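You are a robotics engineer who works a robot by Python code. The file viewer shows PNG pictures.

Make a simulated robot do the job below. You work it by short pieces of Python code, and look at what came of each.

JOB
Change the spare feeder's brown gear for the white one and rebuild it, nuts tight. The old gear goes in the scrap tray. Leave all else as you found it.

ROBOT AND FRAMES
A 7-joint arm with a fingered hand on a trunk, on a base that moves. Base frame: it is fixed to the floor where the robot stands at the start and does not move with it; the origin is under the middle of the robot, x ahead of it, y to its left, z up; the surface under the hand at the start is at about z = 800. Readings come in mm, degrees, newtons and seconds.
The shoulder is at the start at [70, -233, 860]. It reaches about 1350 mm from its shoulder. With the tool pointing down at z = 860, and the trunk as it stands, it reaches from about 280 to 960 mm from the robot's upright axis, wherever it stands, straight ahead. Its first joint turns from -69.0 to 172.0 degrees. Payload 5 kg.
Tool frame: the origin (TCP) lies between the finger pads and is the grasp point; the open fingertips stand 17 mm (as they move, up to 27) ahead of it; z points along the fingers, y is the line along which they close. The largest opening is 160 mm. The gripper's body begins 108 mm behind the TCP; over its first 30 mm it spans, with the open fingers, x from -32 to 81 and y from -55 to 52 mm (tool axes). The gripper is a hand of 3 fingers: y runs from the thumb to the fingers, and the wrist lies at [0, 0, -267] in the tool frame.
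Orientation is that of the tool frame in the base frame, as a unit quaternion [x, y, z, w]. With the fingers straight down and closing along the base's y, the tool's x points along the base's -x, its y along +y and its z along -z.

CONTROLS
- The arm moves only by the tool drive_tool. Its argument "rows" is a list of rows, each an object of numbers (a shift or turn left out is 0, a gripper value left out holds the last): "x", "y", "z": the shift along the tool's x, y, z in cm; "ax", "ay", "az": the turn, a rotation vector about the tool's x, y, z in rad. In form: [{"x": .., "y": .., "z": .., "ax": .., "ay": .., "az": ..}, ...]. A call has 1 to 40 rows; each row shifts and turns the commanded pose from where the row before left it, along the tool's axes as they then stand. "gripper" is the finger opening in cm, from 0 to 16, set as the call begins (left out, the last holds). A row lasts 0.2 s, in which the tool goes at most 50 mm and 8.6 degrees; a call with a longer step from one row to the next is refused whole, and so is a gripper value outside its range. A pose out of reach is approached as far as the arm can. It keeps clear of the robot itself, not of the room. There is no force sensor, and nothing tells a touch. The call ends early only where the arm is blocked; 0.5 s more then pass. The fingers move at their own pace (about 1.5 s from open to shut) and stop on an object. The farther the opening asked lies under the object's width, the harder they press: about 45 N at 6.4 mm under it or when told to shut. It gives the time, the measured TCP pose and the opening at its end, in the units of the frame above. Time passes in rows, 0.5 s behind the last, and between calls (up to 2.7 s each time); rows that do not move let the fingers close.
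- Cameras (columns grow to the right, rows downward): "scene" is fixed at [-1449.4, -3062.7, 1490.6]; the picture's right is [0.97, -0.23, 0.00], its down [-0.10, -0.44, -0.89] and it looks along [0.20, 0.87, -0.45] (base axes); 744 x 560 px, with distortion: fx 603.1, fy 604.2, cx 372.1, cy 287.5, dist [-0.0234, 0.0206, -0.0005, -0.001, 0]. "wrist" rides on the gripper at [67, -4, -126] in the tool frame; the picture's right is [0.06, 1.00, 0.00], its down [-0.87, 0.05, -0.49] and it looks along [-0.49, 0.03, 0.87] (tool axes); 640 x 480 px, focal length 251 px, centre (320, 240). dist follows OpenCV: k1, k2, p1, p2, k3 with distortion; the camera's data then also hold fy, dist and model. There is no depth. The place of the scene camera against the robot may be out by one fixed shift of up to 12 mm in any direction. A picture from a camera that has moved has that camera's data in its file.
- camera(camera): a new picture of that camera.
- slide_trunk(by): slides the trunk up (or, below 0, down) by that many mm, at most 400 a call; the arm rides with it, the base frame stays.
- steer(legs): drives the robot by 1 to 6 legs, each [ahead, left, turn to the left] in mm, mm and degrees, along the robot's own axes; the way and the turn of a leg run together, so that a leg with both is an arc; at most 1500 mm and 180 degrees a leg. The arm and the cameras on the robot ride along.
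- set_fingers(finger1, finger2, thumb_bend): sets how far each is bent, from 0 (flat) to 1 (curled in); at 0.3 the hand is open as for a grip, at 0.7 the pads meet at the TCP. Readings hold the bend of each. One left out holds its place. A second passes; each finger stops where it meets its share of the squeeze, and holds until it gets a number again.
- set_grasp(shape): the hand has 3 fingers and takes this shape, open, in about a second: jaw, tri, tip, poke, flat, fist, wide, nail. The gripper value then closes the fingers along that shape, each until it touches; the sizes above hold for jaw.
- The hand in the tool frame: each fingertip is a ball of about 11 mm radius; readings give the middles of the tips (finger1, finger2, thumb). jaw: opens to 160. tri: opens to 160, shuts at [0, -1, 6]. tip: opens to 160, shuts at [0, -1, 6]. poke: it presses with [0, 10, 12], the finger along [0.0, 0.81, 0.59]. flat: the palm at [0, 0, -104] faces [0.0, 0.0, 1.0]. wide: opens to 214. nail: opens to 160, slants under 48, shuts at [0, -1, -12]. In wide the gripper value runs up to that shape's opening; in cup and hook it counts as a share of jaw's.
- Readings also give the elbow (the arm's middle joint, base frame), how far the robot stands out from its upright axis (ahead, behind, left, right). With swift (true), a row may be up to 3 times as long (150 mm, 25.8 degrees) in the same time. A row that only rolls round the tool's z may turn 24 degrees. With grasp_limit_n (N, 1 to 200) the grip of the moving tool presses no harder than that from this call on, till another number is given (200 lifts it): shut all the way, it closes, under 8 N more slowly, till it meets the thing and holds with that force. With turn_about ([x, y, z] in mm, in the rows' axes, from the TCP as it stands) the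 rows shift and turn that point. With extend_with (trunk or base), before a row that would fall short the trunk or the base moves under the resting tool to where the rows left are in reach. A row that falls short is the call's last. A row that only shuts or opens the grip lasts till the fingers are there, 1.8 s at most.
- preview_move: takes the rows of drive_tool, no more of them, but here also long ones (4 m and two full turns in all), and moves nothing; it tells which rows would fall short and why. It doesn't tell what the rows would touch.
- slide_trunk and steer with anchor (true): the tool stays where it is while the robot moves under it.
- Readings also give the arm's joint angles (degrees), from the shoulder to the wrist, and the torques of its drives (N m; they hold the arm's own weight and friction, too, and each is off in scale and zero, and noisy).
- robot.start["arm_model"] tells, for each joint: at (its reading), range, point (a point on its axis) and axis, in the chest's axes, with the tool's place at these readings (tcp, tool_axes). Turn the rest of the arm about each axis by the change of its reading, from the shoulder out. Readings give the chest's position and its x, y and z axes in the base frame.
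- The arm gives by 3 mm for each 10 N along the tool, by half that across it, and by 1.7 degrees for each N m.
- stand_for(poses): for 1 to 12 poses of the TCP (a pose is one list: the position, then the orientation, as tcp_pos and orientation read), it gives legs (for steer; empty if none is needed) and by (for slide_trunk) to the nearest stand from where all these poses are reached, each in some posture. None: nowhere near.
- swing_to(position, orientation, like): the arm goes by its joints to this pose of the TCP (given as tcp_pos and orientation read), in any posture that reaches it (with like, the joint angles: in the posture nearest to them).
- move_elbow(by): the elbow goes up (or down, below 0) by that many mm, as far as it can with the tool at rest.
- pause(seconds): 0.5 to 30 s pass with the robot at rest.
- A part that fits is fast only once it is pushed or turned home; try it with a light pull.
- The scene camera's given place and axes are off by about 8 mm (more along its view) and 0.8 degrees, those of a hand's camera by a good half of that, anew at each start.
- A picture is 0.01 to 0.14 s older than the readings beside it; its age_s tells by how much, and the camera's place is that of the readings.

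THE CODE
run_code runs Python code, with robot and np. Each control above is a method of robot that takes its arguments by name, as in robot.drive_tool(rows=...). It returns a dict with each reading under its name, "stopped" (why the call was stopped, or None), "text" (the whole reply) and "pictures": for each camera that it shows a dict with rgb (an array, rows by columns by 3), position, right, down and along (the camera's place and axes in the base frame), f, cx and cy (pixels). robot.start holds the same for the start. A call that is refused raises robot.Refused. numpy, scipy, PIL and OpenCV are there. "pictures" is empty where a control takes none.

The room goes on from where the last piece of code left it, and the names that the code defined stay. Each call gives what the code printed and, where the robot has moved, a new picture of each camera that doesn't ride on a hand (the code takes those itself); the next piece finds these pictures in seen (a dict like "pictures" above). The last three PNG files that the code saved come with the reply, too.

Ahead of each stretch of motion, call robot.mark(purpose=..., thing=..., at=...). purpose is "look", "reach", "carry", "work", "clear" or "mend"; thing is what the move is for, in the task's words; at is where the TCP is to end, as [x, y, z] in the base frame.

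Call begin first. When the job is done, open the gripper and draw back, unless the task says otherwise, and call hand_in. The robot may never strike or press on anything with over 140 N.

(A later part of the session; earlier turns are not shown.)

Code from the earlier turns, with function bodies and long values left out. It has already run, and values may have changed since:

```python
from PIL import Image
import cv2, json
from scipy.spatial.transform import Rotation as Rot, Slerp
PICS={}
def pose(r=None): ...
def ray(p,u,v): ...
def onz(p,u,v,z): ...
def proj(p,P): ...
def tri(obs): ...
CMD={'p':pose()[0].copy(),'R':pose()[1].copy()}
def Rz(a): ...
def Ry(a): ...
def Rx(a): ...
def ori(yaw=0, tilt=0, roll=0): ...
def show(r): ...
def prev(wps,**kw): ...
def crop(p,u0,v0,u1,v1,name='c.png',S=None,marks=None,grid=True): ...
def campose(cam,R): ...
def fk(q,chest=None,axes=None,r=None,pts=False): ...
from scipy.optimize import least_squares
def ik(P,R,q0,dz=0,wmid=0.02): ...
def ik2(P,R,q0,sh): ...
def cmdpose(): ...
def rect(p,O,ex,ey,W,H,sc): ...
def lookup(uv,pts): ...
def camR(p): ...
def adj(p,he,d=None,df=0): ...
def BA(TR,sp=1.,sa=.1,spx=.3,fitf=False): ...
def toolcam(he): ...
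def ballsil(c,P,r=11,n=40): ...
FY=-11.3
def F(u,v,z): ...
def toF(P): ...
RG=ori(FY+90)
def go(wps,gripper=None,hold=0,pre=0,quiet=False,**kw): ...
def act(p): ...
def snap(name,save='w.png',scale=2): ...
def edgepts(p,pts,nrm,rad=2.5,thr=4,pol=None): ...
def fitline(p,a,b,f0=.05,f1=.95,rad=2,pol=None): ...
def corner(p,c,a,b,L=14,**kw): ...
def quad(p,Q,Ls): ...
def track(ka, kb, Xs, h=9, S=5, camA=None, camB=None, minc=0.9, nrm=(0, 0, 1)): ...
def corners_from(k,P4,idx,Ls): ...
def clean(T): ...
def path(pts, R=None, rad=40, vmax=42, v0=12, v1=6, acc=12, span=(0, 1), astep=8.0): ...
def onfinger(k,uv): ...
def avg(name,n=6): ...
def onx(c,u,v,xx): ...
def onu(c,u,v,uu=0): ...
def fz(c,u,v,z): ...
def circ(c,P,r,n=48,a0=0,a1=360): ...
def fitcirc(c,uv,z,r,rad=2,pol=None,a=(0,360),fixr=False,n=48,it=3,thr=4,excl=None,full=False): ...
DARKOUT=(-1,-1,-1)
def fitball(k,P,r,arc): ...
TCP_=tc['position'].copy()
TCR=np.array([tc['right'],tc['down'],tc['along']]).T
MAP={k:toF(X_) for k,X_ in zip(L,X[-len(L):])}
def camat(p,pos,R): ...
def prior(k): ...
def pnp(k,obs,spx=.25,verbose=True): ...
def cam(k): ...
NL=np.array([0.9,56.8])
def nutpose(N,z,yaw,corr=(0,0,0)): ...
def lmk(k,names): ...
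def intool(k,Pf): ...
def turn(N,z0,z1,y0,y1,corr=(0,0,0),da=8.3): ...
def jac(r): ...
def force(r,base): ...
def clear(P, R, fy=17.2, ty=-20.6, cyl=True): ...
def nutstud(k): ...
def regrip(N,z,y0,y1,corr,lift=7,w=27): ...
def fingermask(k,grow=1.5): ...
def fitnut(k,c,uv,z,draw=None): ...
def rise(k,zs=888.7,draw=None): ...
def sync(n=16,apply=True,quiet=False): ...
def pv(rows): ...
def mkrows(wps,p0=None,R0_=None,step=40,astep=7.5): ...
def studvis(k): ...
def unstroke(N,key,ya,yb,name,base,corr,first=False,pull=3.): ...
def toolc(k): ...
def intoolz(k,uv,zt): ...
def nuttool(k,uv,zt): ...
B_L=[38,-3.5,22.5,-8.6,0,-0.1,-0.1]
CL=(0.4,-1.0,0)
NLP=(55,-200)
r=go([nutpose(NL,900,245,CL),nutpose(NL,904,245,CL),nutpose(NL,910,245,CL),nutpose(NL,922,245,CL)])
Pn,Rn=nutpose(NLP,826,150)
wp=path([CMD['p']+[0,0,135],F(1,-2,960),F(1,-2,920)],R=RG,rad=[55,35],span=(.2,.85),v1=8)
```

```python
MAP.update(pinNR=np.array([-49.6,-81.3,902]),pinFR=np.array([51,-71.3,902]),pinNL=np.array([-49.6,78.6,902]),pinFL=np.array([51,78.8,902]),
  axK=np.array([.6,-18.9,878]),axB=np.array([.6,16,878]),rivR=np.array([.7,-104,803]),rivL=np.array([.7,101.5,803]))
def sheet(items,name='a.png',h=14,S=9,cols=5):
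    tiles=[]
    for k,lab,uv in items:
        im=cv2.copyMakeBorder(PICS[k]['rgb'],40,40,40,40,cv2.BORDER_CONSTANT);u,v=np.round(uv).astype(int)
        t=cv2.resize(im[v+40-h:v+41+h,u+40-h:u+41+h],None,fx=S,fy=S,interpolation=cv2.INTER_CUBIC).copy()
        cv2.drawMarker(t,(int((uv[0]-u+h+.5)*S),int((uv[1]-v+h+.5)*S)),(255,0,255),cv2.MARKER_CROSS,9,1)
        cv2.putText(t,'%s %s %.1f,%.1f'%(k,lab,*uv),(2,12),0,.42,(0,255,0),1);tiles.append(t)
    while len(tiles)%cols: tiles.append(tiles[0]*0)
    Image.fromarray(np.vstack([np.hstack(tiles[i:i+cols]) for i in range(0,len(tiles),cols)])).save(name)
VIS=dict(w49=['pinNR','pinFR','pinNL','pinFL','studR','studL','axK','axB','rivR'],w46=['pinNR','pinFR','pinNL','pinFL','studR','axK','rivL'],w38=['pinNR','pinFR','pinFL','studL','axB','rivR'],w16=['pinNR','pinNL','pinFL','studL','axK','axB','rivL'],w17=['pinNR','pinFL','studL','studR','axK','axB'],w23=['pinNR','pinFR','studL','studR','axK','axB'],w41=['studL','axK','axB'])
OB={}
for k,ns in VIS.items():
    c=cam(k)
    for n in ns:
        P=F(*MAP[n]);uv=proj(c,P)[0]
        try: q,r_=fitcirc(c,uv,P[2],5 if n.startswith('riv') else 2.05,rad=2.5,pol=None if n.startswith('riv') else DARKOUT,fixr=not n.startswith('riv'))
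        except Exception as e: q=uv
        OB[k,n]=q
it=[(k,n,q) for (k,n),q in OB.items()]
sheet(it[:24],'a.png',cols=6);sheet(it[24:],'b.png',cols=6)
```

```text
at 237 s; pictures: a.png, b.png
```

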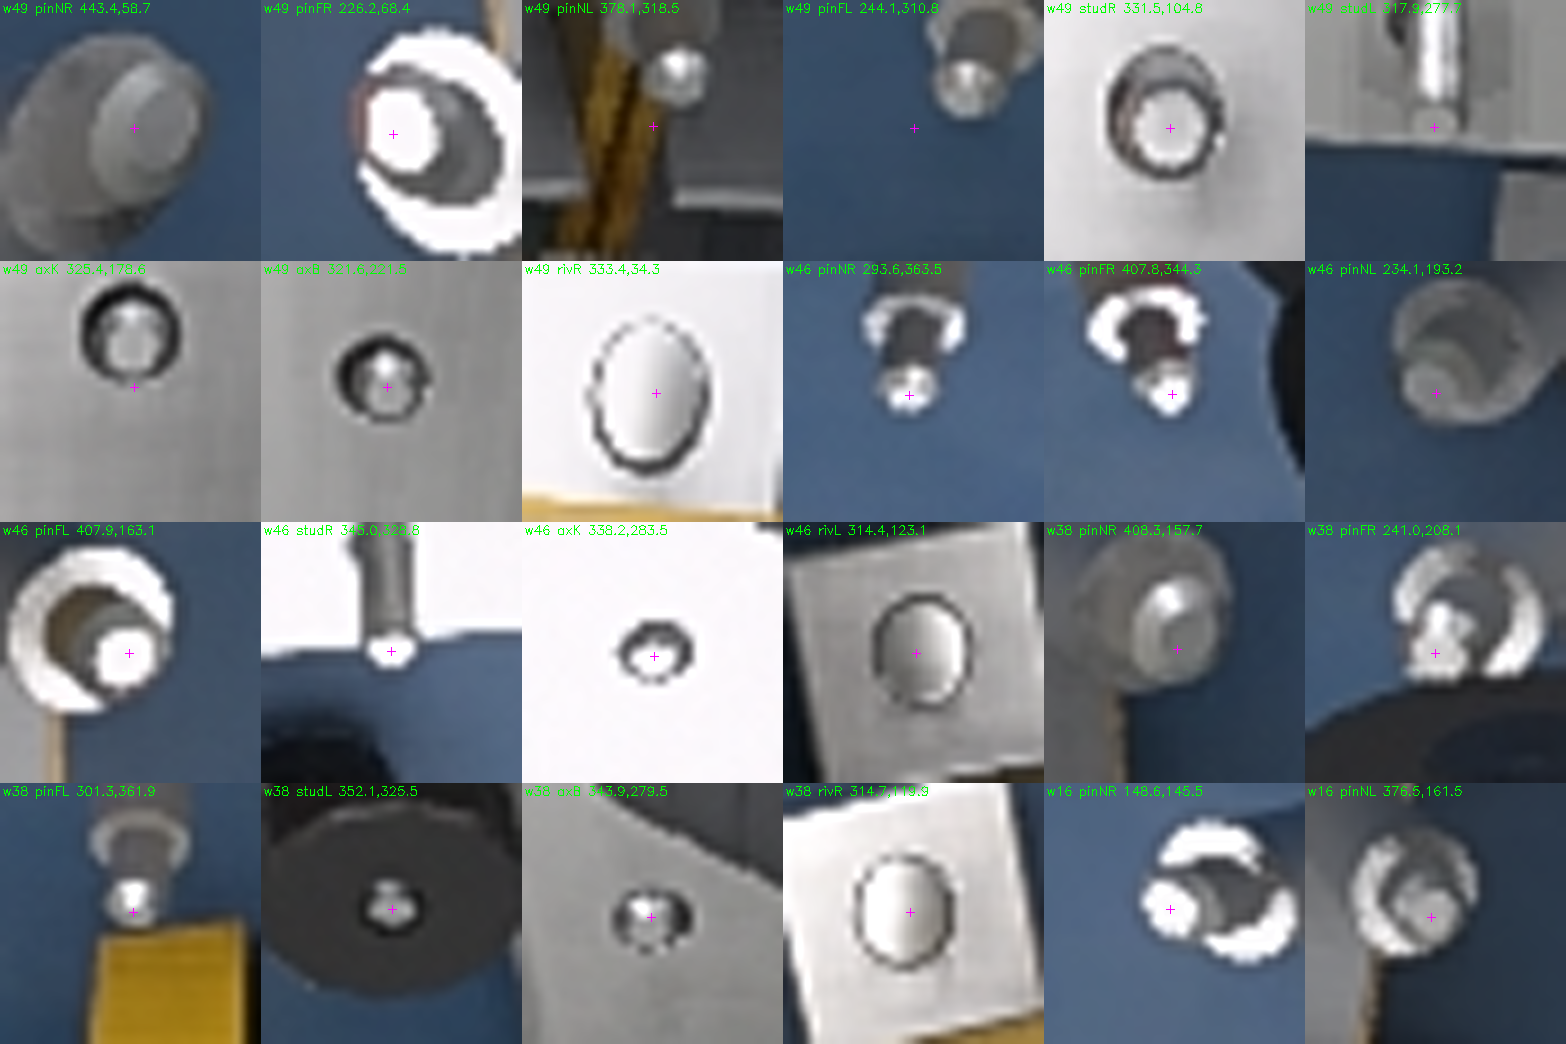

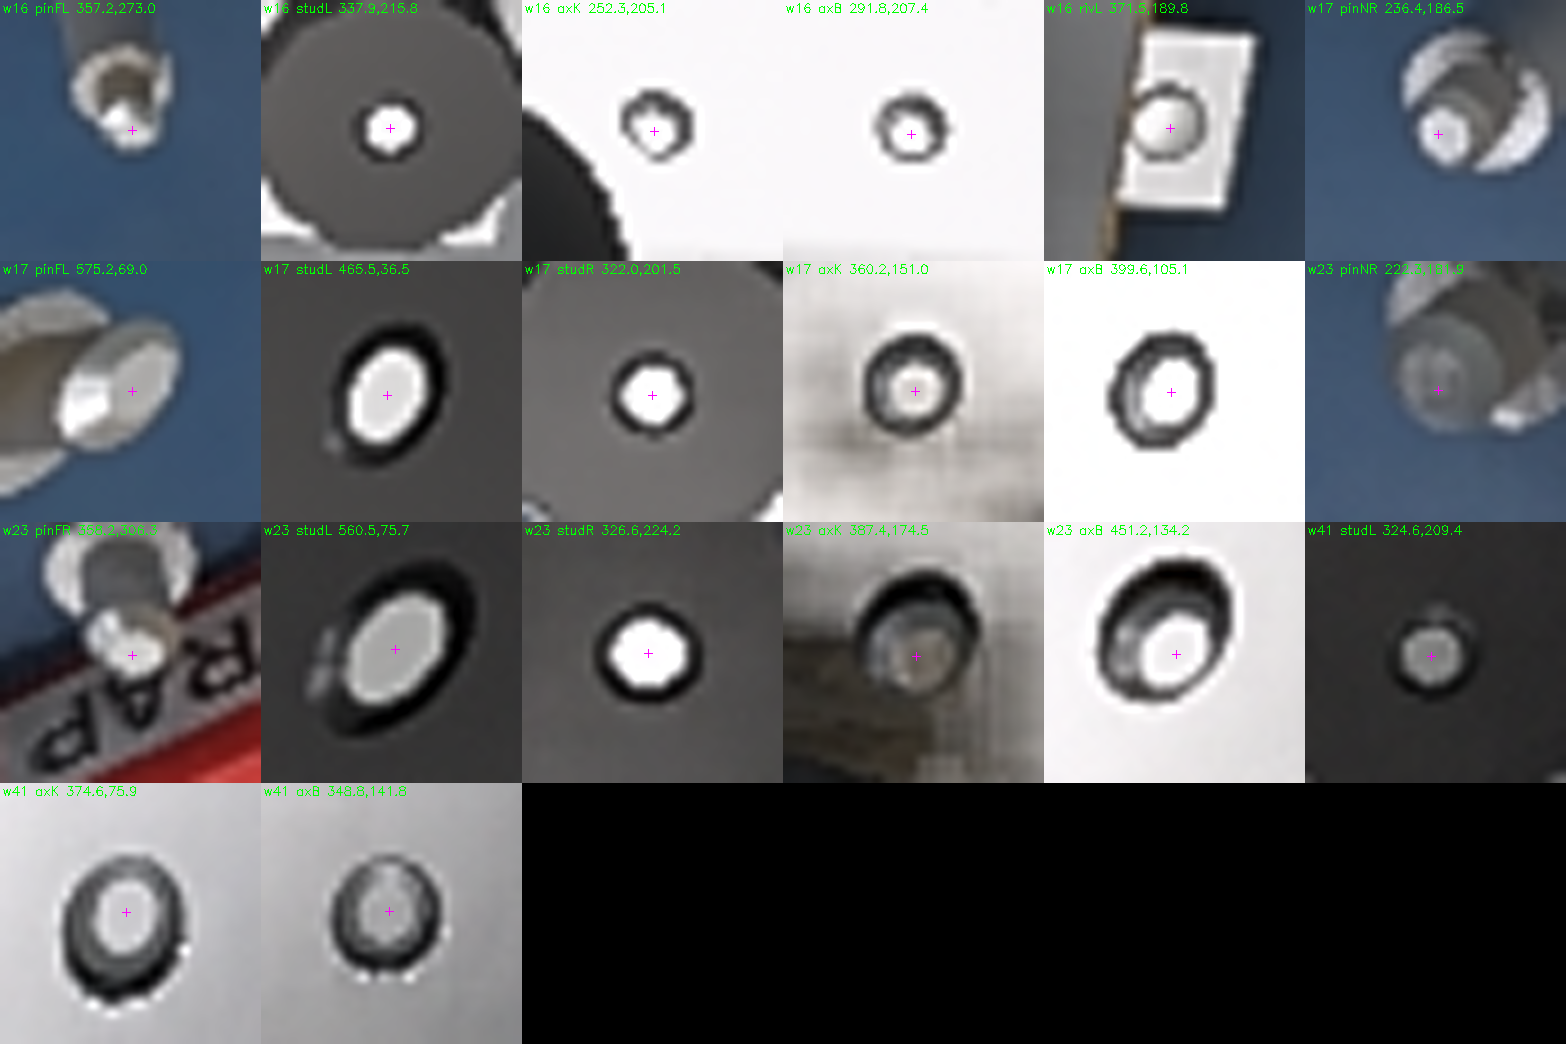

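```python
for key,uv in {('w49','pinNR'):(445.7,57.8),('w49','pinFR'):(227.2,67.95),('w49','pinNL'):(381,314),('w49','pinFL'):(250.1,307.4),('w49','studR'):(331.4,104.6),('w49','studL'):(317.9,277.2),('w49','axK'):(325.2,174.6),('w49','axB'):(321.8,222.6),('w49','rivR'):(332.7,34.4),
 ('w46','pinNL'):(233.2,192.6),('w46','pinFL'):(407.6,163.5),('w46','rivL'):(315.1,122.9),('w38','pinNR'):(408.9,156.5),('w38','pinFR'):(241.3,208.5),('w38','axB'):(343.8,280.7),('w38','rivR'):(314.1,119.8),('w16','rivL'):(371.2,189.4),('w17','pinNR'):(237.1,186.7),('w17','pinFL'):(576.1,68.3),('w23','pinNR'):(221.8,180.6)}.items(): OB[key]=np.array(uv)
def BA2(OB,fithe=True):
    ks=sorted({k for k,n in OB});ns=sorted({n for k,n in OB});pri={k:prior(k) for k in ks}
    def cams(x):
        out={}
        for i,k in enumerate(ks):
            d=x[6+6*i:12+6*i];a,R=pri[k];R=Rot.from_rotvec(np.radians(d[3:])).as_matrix()@R
            c=dict(f=251.2,cx=319.5,cy=239.5,position=a+d[:3]+R@(TCP_+x[:3]));c['right'],c['down'],c['along']=(R@Rot.from_rotvec(np.radians(x[3:6])).as_matrix()@TCR).T;out[k]=c
        return out
    n0=6+6*len(ks)
    def f(x):
        C=cams(x);res=[]
        for k in ks:
            nn=[n for kk,n in OB if kk==k]
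            res.append(((proj(C[k],[F(*(MAP[n]+x[n0+3*ns.index(n):][:3])) for n in nn])-np.array([OB[k,n] for n in nn]))/.3).ravel())
        return np.concatenate(res+[x[:3]/(.6 if fithe else .01),x[3:6]/(.15 if fithe else .001),(x[6:n0].reshape(-1,6)/[.7,.7,.7,.08,.08,.08]).ravel(),x[n0:]/20])
    s_=least_squares(f,np.zeros(n0+3*len(ns)),loss='soft_l1',f_scale=2);x=s_.x;sd=np.sqrt(np.diag(np.linalg.inv(s_.jac.T@s_.jac)))
    print('he',x[:6],sd[:6],'cost',s_.cost)
    for i,k in enumerate(ks): print(k,x[6+6*i:12+6*i],'true-cmd',toF(pri[k][0]+x[6+6*i:9+6*i])-toF(PICS[k]['cp']))
    M={n:MAP[n]+x[n0+3*j:][:3] for j,n in enumerate(ns)}
    for j,n in enumerate(ns): print(n,M[n],sd[n0+3*j:][:3])
    C=cams(x);bad={(k,n):(proj(C[k],F(*M[n]))[0]-uv).round(1).tolist() for (k,n),uv in OB.items() if np.abs(proj(C[k],F(*M[n]))[0]-uv).max()>.55};print(bad)
    return x,M,C
xb,M,Cb=BA2(OB)
```

```text
he [-0.5  -0.37 -0.01  0.04  0.11  0.01] [0.39 0.36 0.6  0.09 0.08 0.13] cost 16.470972081075864
w16 [ 0.26  0.25  1.14  0.   -0.03 -0.02] true-cmd [ 0.36 -0.41  1.52]
w17 [ 0.06 -0.38 -0.15  0.    0.   -0.03] true-cmd [-0.65  1.61  1.5 ]
w23 [-0.71  0.34 -0.16  0.03  0.03  0.09] true-cmd [ 0.41 -0.81 -1.82]
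w38 [ 0.06 -0.01 -0.45  0.   -0.01  0.03] true-cmd [0.04 1.59 1.28]
w41 [-0.36  0.05 -0.29  0.    0.   -0.  ] true-cmd [-1.24  0.53  0.61]
w46 [-0.14 -0.36 -0.39 -0.01 -0.01 -0.01] true-cmd [ 0.41 -0.1   0.57]
w49 [ 0.89  0.11  0.56 -0.05 -0.   -0.03] true-cmd [0.85 0.35 2.02]
axB [  0.49  15.54 876.04] [0.32 0.32 1.09]
axK [  0.48 -19.46 875.4 ] [0.32 0.32 1.07]
pinFL [ 50.79  77.94 900.84] [0.46 0.5  0.97]
pinFR [ 50.4  -72.34 900.77] [0.46 0.47 0.98]
pinNL [-49.05  78.26 900.87] [0.43 0.5  0.98]
pinNR [-49.7  -82.16 900.4 ] [0.42 0.5  0.97]
rivL [  0.92  99.84 806.98] [0.47 0.61 1.76]
rivR [   0.21 -104.26  805.77] [0.46 0.62 1.96]
studL [  0.74  56.26 887.68] [0.34 0.44 1.04]
studR [  0.37 -60.04 887.92] [0.35 0.42 1.04]
{}
at 237 s; pictures: none, as the robot has not moved
```

```python
MAP.update(M);TCP_=TCP_+xb[:3];TCR=Rot.from_rotvec(np.radians(xb[3:6])).as_matrix()@TCR
for k in list(PICS): PICS[k].pop('tp',None)
NR=MAP['studR'][:2].copy();NL=MAP['studL'][:2].copy()
c=pnp('w49',[(MAP[n],uv) for (k,n),uv in OB.items() if k=='w49'])
Q=quad(PICS['w49'],[(366.7,77.8),(339.7,281.3),(293.3,278.3),(300.3,72.7)],[25,20,20,25])
print([fz(c,*q,874.5).round(1).tolist() for q in Q])
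sync()
go(path([F(0.3,-2,886.3)],v0=10,v1=3,acc=5))
p=snap('w50',save='a.png')
go([],gripper=0,grasp_limit_n=25)
p=snap('w51');sync()
```

```text
w49 pnp F [  1.88  -1.64 922.07] true-cmd [0.85 0.37 2.03] ang [-0.02 -0.02 -0.13] d [ 0.89  0.13  0.58 -0.07 -0.   -0.04] res px 0.52
[[-18.7, -74.2, 874.5], [-17.1, 69.5, 874.5], [20.7, 69.0, 874.5], [18.7, -74.7, 874.5]]
sync: cmd-mine F [0.02 0.16 0.01] [-0.01  0.   -0.01] tips [[15.0, 36.0, 6.1], [-15.0, 35.9, 6.0], [-0.2, -36.9, 5.0]] rms 0.25
t 238.0 tcp [ 418.1 -192.5  887.6] err [1.04 0.47 1.34] aerr [ 0.17 -0.02  0.02] w 50.5 stop None
   q [129.7, 29.0, -116.1, 121.7, -67.5, 26.1, 10.8] tq [37.97, -7.03, 23.28, -7.72, -0.21, 0.01, -0.3]
w50 F cmd [  0.25  -1.96 886.26] F cam [  0.15  -1.42 888.79] F read [  1.18  -1.29 887.6 ] aerr [ 0.08 -0.09  0.09] tips [[14.6, 35.9, 5.8], [-15.0, 35.9, 6.3], [-0.5, -36.9, 5.1]]
t 239.4 tcp [ 418.4 -192.6  887.6] err [1.34 0.37 1.34] aerr [ 0.17 -0.02  0.02] w 34.9 stop None
   q [129.7, 29.0, -116.1, 121.7, -67.5, 26.0, 10.8] tq [37.82, -6.48, 23.6, -7.23, -0.03, -0.04, -0.22]
w51 F cmd [  0.25  -1.96 886.26] F cam [  0.5   -1.42 888.81] F read [  1.49  -1.33 887.6 ] aerr [ 0.09 -0.11  0.09] tips [[14.9, 26.4, 6.1], [-14.8, 25.9, 5.6], [0.1, -28.3, 3.9]]
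sync: cmd-mine F [-0.02 -0.12  0.08] [0.01 0.01 0.01] tips [[15.0, 27.1, 5.9], [-15.0, 26.0, 6.1], [-0.0, -27.9, 4.0]] rms 0.26
at 239 s; pictures: scene, a.png, w.png
```

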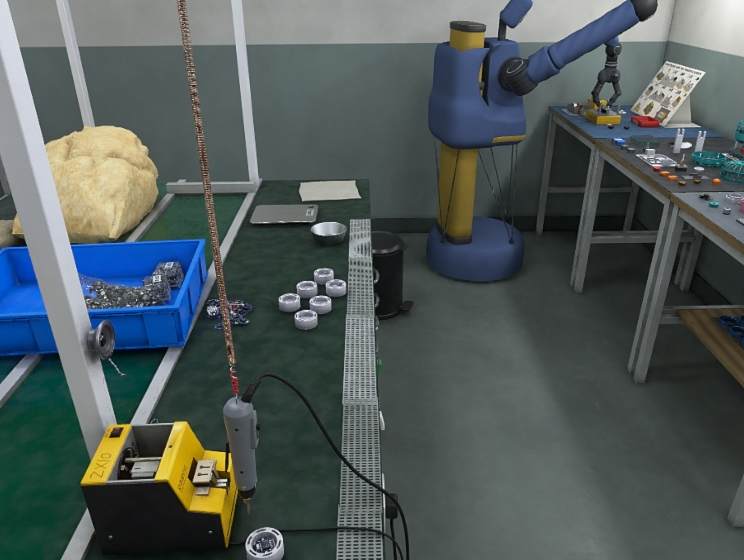

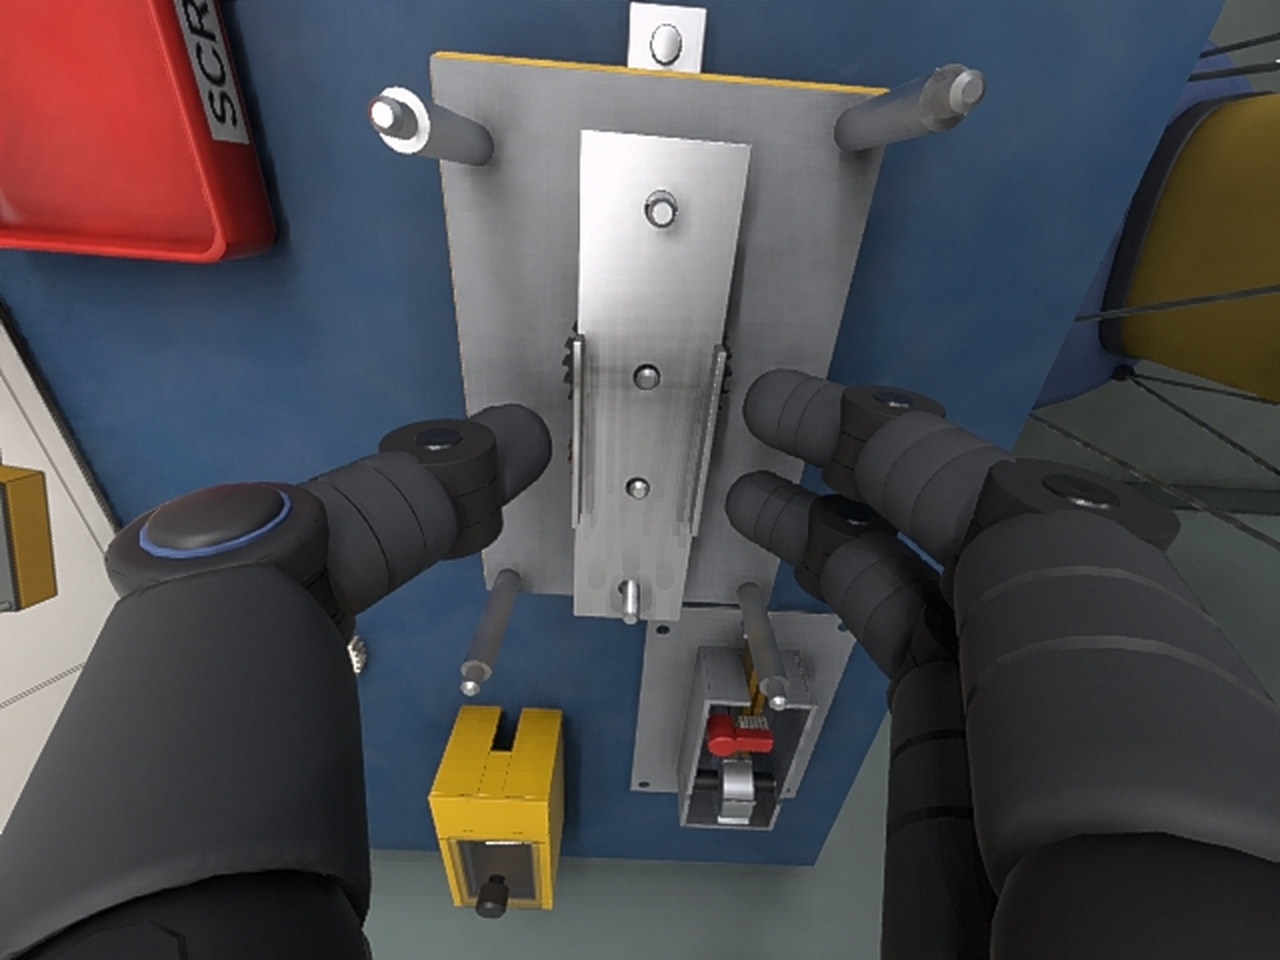

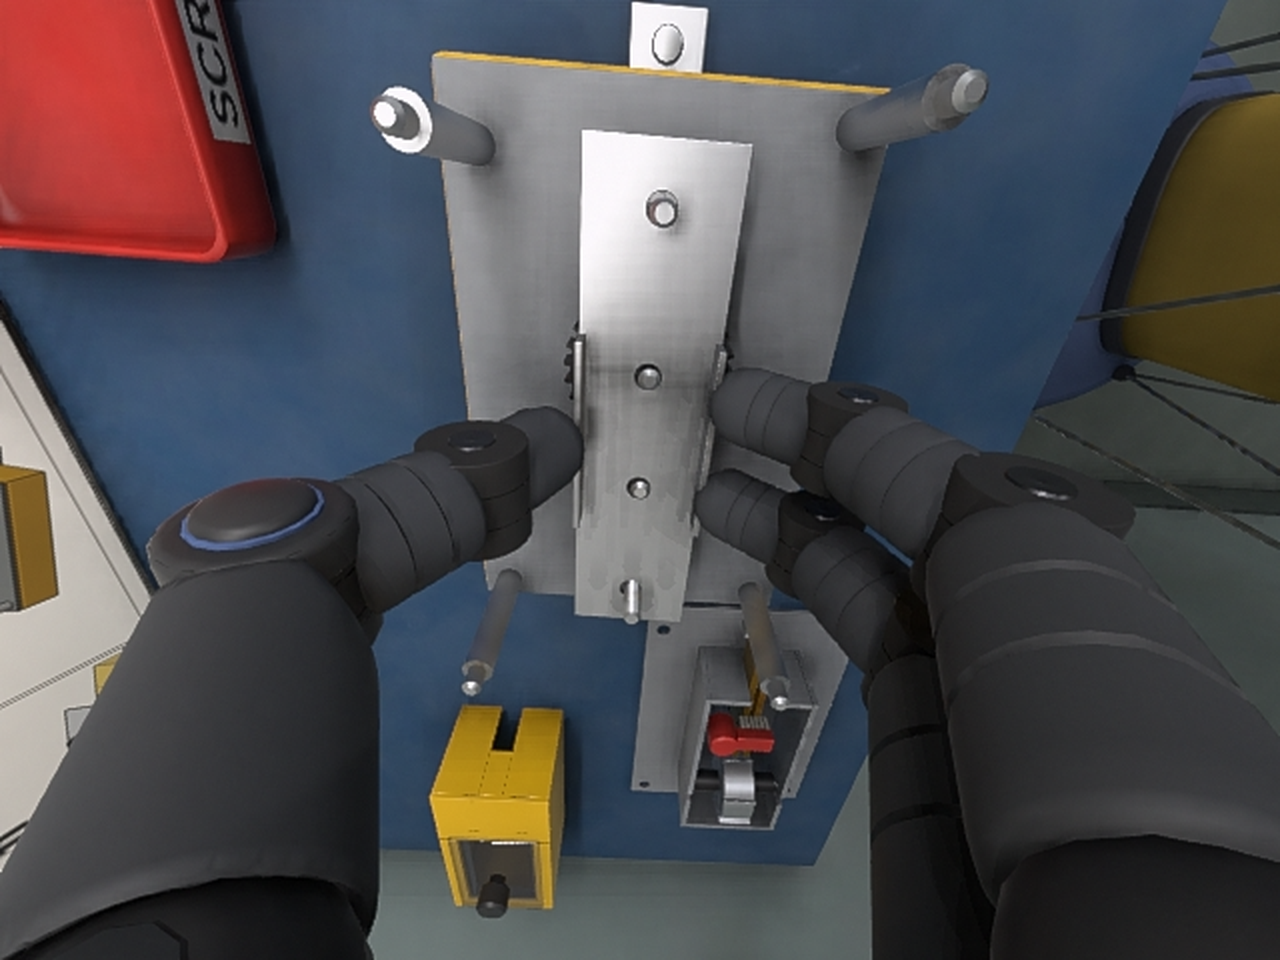

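```python
BRP=(-100,-245)
robot.mark(purpose='carry',thing="the bridge plate",at=F(*BRP,817).tolist())
r=go([(F(0.3,-2,892),RG,3),(F(0.3,-2,904),RG,6),(F(0.3,-2,924),RG,10)]);print(force(r,[37.5,-6.7,23,-9,-.1,0,-.2]))
p=snap('w52')
```

```text
t 241.0 tcp [ 417.3 -191.7  924.8] err [0.16 1.31 0.77] aerr [ 0.16 -0.01  0.02] w 34.0 stop None
   q [132.6, 29.1, -115.1, 120.6, -68.8, 29.8, 9.8] tq [36.84, -6.63, 23.21, -9.55, -0.05, 0.15, -0.11]
[-0.48  0.08  0.18]
w52 F cmd [  0.33  -1.98 924.03] F cam [ -1.73  -1.65 925.31] F read [  0.24  -0.67 924.8 ] aerr [ 0.18 -0.02  0.04] tips [[14.7, 25.3, 6.6], [-14.8, 25.9, 5.6], [0.1, -28.3, 3.9]]
at 241 s; pictures: scene, w.png
```

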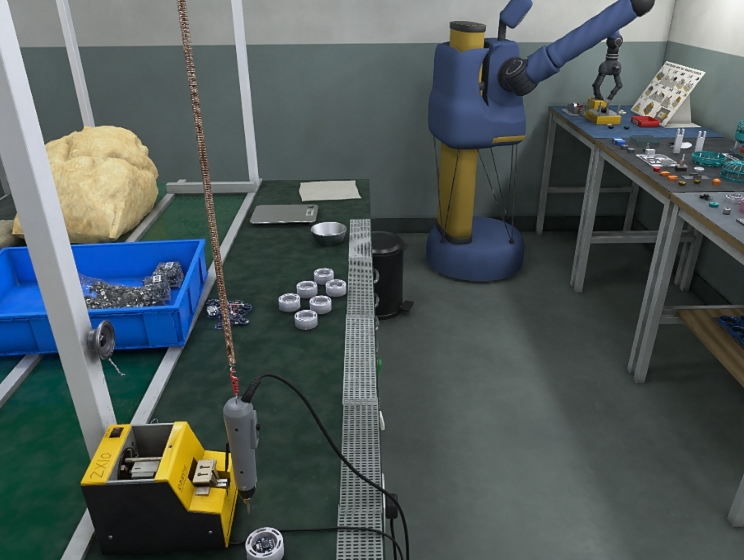

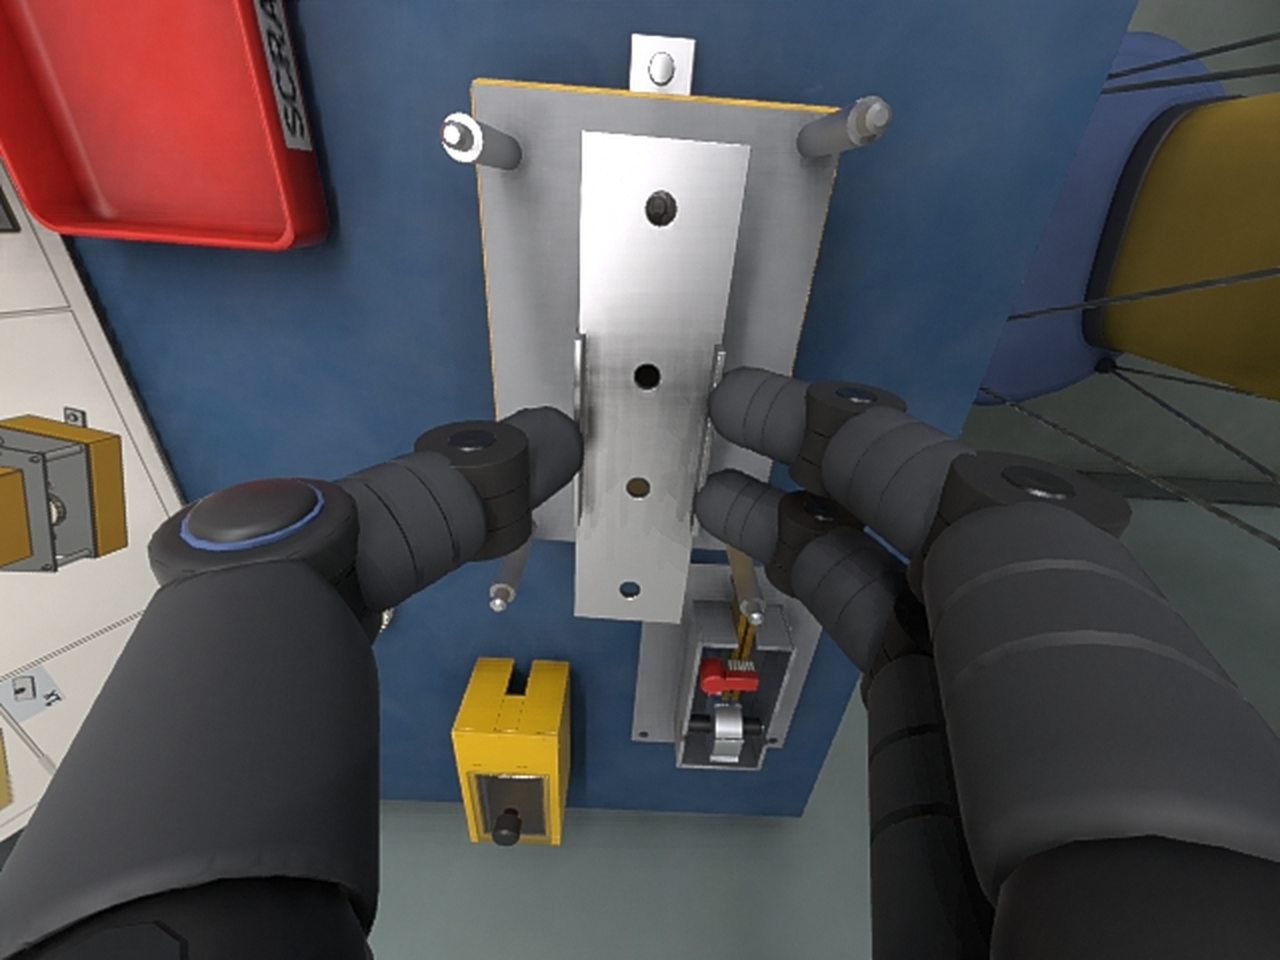

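```python
BRP=(-85,-255)
wp=path([F(0,-30,950),F(*BRP,950),F(*BRP,826)],rad=[20,45],v0=10,vmax=36)+[(F(*BRP,820),None),(F(*BRP,816),None)]
r=prev(wp)
if 'every row' in r['text']:
    robot.mark(purpose='carry',thing="the bridge plate",at=F(*BRP,817).tolist())
    go(wp);p=snap('w53')
```

```text
16 every row is in reach
fingertips at the last pose, as now bent (base frame): [[256.0, -434.0, 810.0], [261.0, -405.0, 810.0], [311.0, -430.0, 812.0]]
t 244.4 tcp [ 282.6 -424.2  819. ] err [-1.31  0.18  2.98] aerr [ 0.16 -0.01  0.02] w 0.1 stop None
   q [137.7, 57.7, -129.2, 141.6, -73.5, 16.7, -1.3] tq [20.72, -16.56, 14.51, -3.1, -0.53, -0.76, -0.04]
w53 F cmd [ -84.97 -254.98  816.02] F cam [ -87.03 -254.99  818.87] F read [ -86.3  -255.05  819.  ] aerr [ 0.13 -0.14  0.08] tips [[15.1, 4.7, 4.2], [-14.3, 4.1, 4.3], [0.1, -3.4, 2.2]]
at 244 s; pictures: scene, w.png
```

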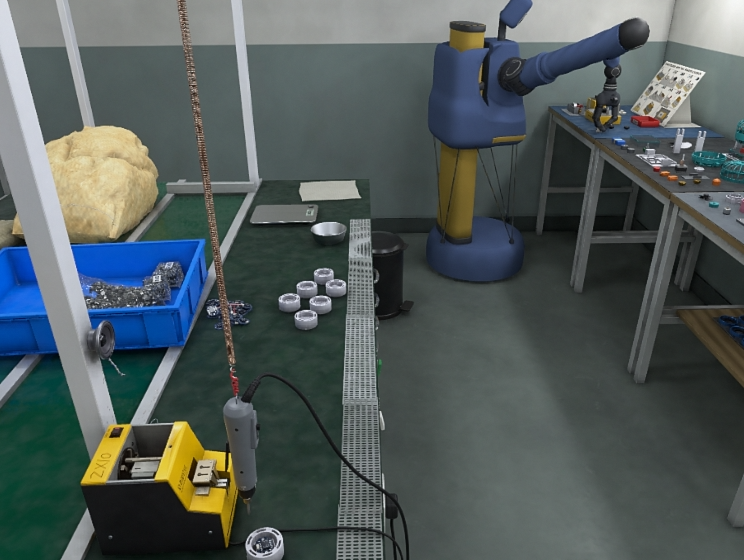

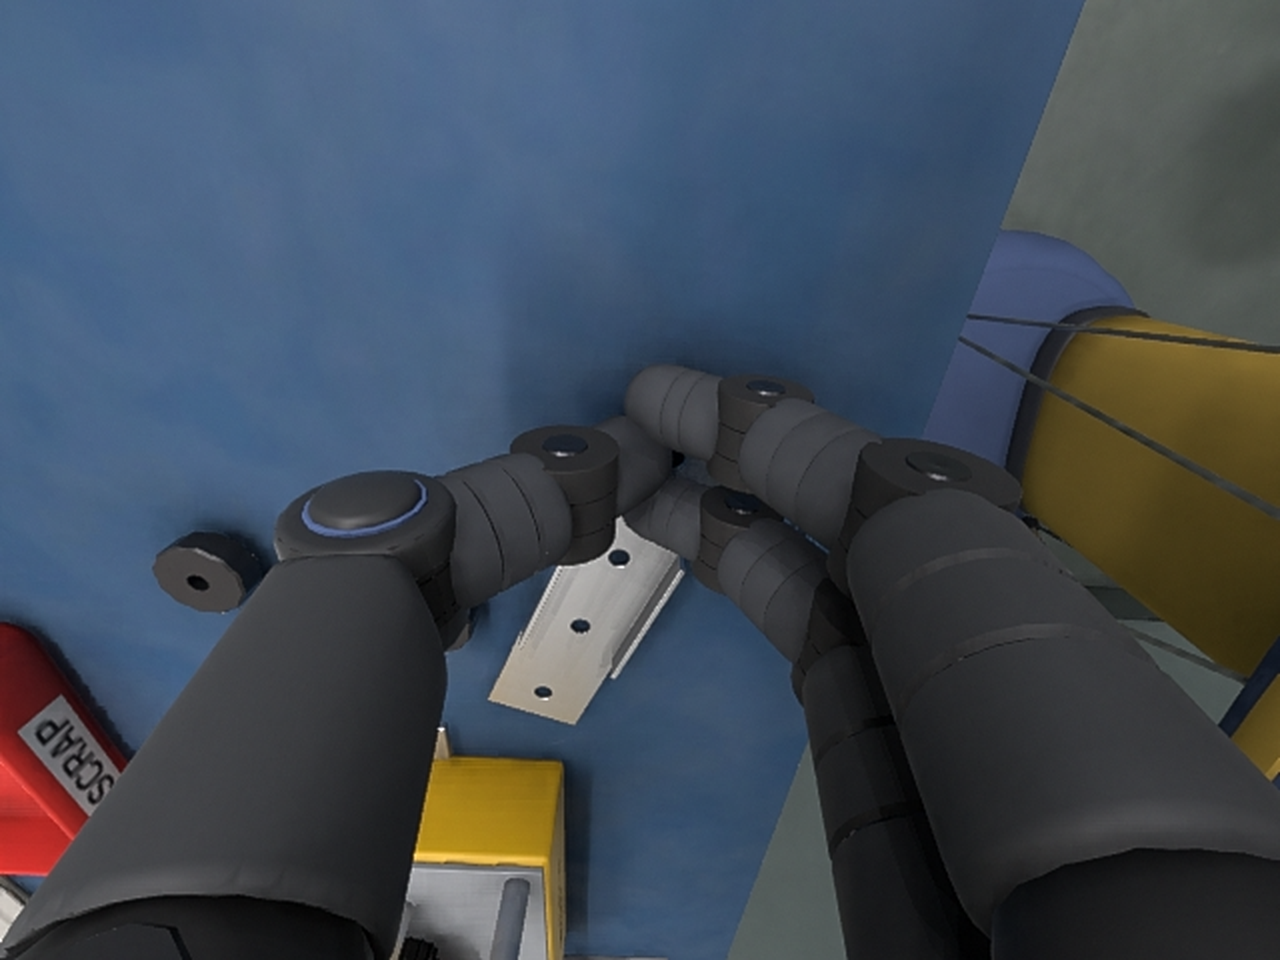

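```python
robot.mark(purpose='mend',thing="lift clear of the dropped bridge plate and see how it lies",at=F(-70,-215,930).tolist())
go([(F(*BRP,828),None),(F(*BRP,848),None)])
go(path([F(-80,-245,900),F(-60,-205,935)],rad=25),gripper=66)
p=snap('w54');avg('w54',3)
```

```text
t 245.3 tcp [ 283.8 -423.2  848. ] err [-0.11  1.18 -0.02] aerr [ 0.16 -0.01  0.02] w 0.1 stop None
   q [140.9, 57.5, -128.3, 141.2, -74.6, 20.6, -1.4] tq [24.24, -19.05, 20.75, -5.87, -0.17, 0.04, -0.16]
t 247.0 tcp [ 317.  -379.8  934.8] err [-1.22  0.45 -0.23] aerr [ 0.16 -0.01  0.02] w 64.8 stop None
   q [144.6, 50.5, -123.0, 135.2, -75.3, 30.7, -0.2] tq [26.43, -16.57, 21.19, -9.22, -0.1, -0.18, -0.2]
w54 F cmd [ -59.97 -204.98  935.03] F cam [ -62.57 -203.82  934.79] F read [ -61.26 -204.77  934.8 ] aerr [ 0.07 -0.05  0.09] tips [[15.5, 42.6, 6.2], [-15.5, 43.3, 6.3], [0.0, -45.0, 4.1]]
[80, 77, 73, 71]
at 247 s; pictures: scene, w.png
```

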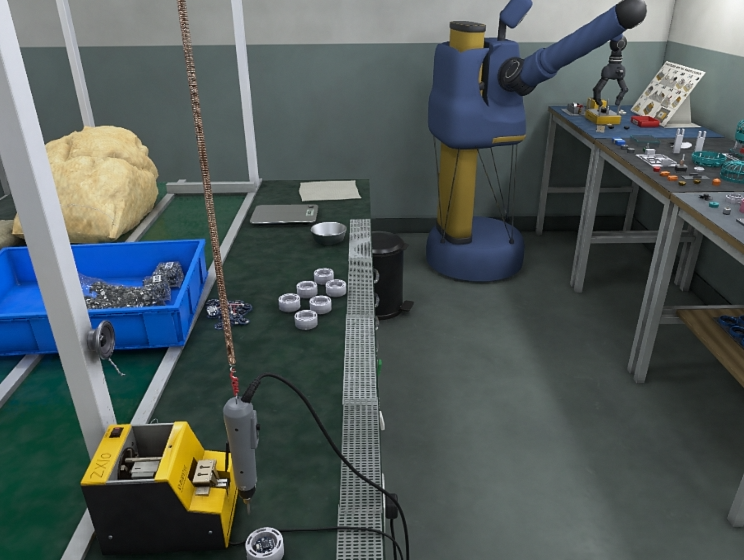

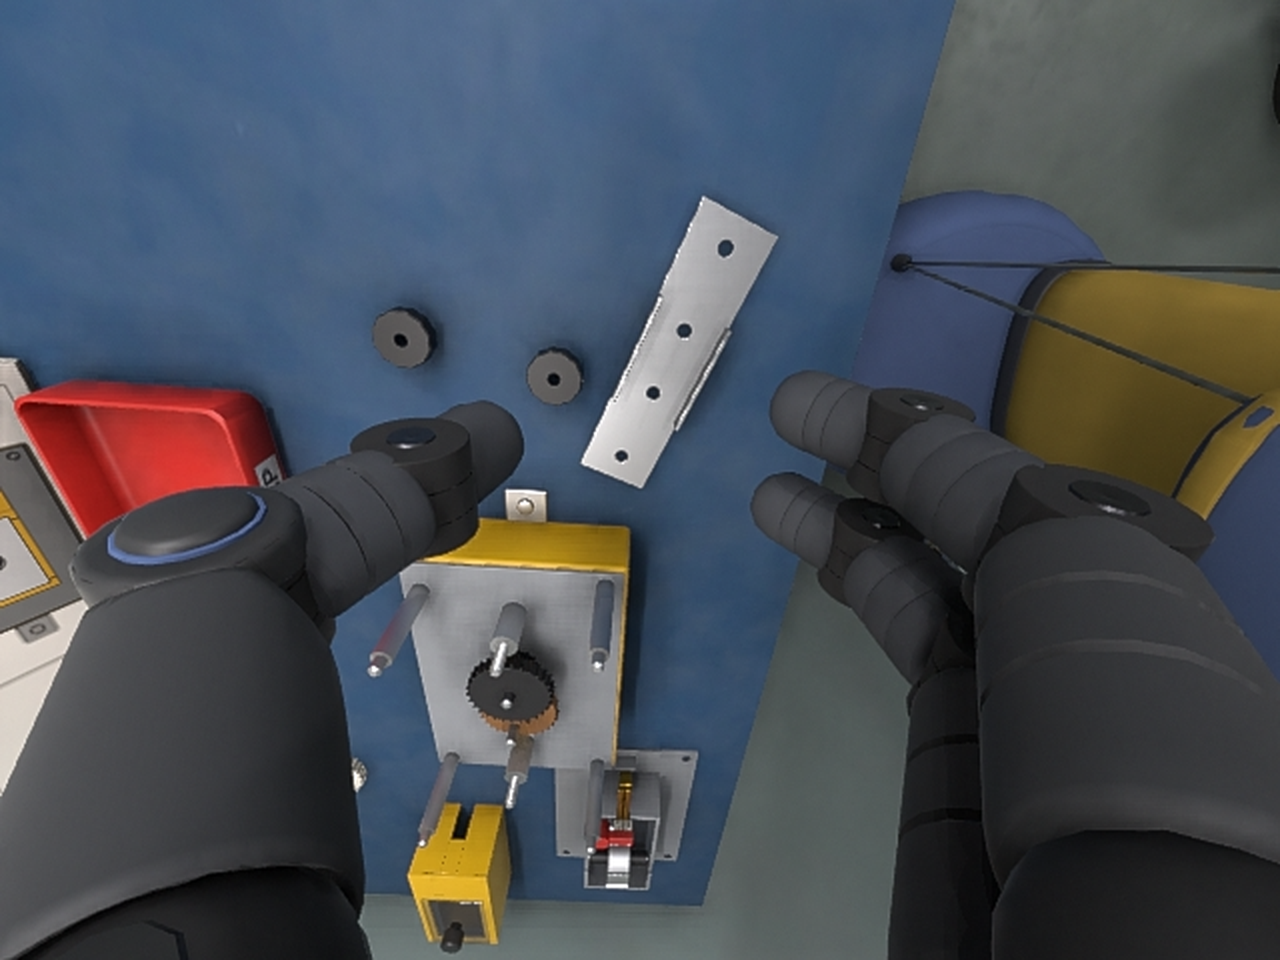

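```python
c=cam('w54')
print('bridge holes',[fz(c,*uv,804).round(1).tolist() for uv in[(362.7,123.5),(342,165),(326.3,196.3),(310.3,227.7)]])
print('nuts',fz(c,276.5,189.5,815.3),fz(c,200,170,815.3))
crop('w54',180,270,330,420,'a.png')
AK=MAP['axK'][:2].copy();AB=MAP['axB'][:2].copy()
def gp(N,z,yaw,off=(0,2.3,0)): R=ori(yaw);return F(N[0],N[1],z)-R@np.array(off,float),R
robot.mark(purpose='reach',thing="the black gear",at=F(*AK,872).tolist())
Pg,_=gp(AK,915,FY+90)
go(path([Pg+[0,0,35],Pg],rad=40,v1=8),gripper=62)
p=snap('w55');avg('w55',4);crop('w55',260,130,390,270,'b.png')
```

```text
bridge holes [[-96.5, -247.7, 804.0], [-81.8, -209.8, 804.0], [-69.0, -176.9, 804.0], [-54.0, -139.3, 804.0]]
nuts [ -19.2  -184.61  815.3 ] [  52.59 -198.93  815.3 ]
t 249.2 tcp [ 417.2 -211.9  914.6] err [ 1.14 -1.26 -0.43] aerr [-0.    0.    0.02] w 62.4 stop None
   q [133.5, 30.3, -117.7, 121.7, -67.4, 29.0, 8.9] tq [35.1, -6.17, 22.35, -8.5, -0.06, -0.05, -0.07]
w55 F cmd [  2.73 -19.48 915.03] F cam [  1.76 -19.82 916.56] F read [  4.1  -20.49 914.6 ] aerr [ 0.04 -0.09  0.12] tips [[14.7, 40.7, 5.4], [-14.6, 42.3, 7.3], [-0.3, -43.3, 4.1]]
[74, 78, 77, 76, 79]
at 249 s; pictures: scene, a.png, w.png, b.png
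```

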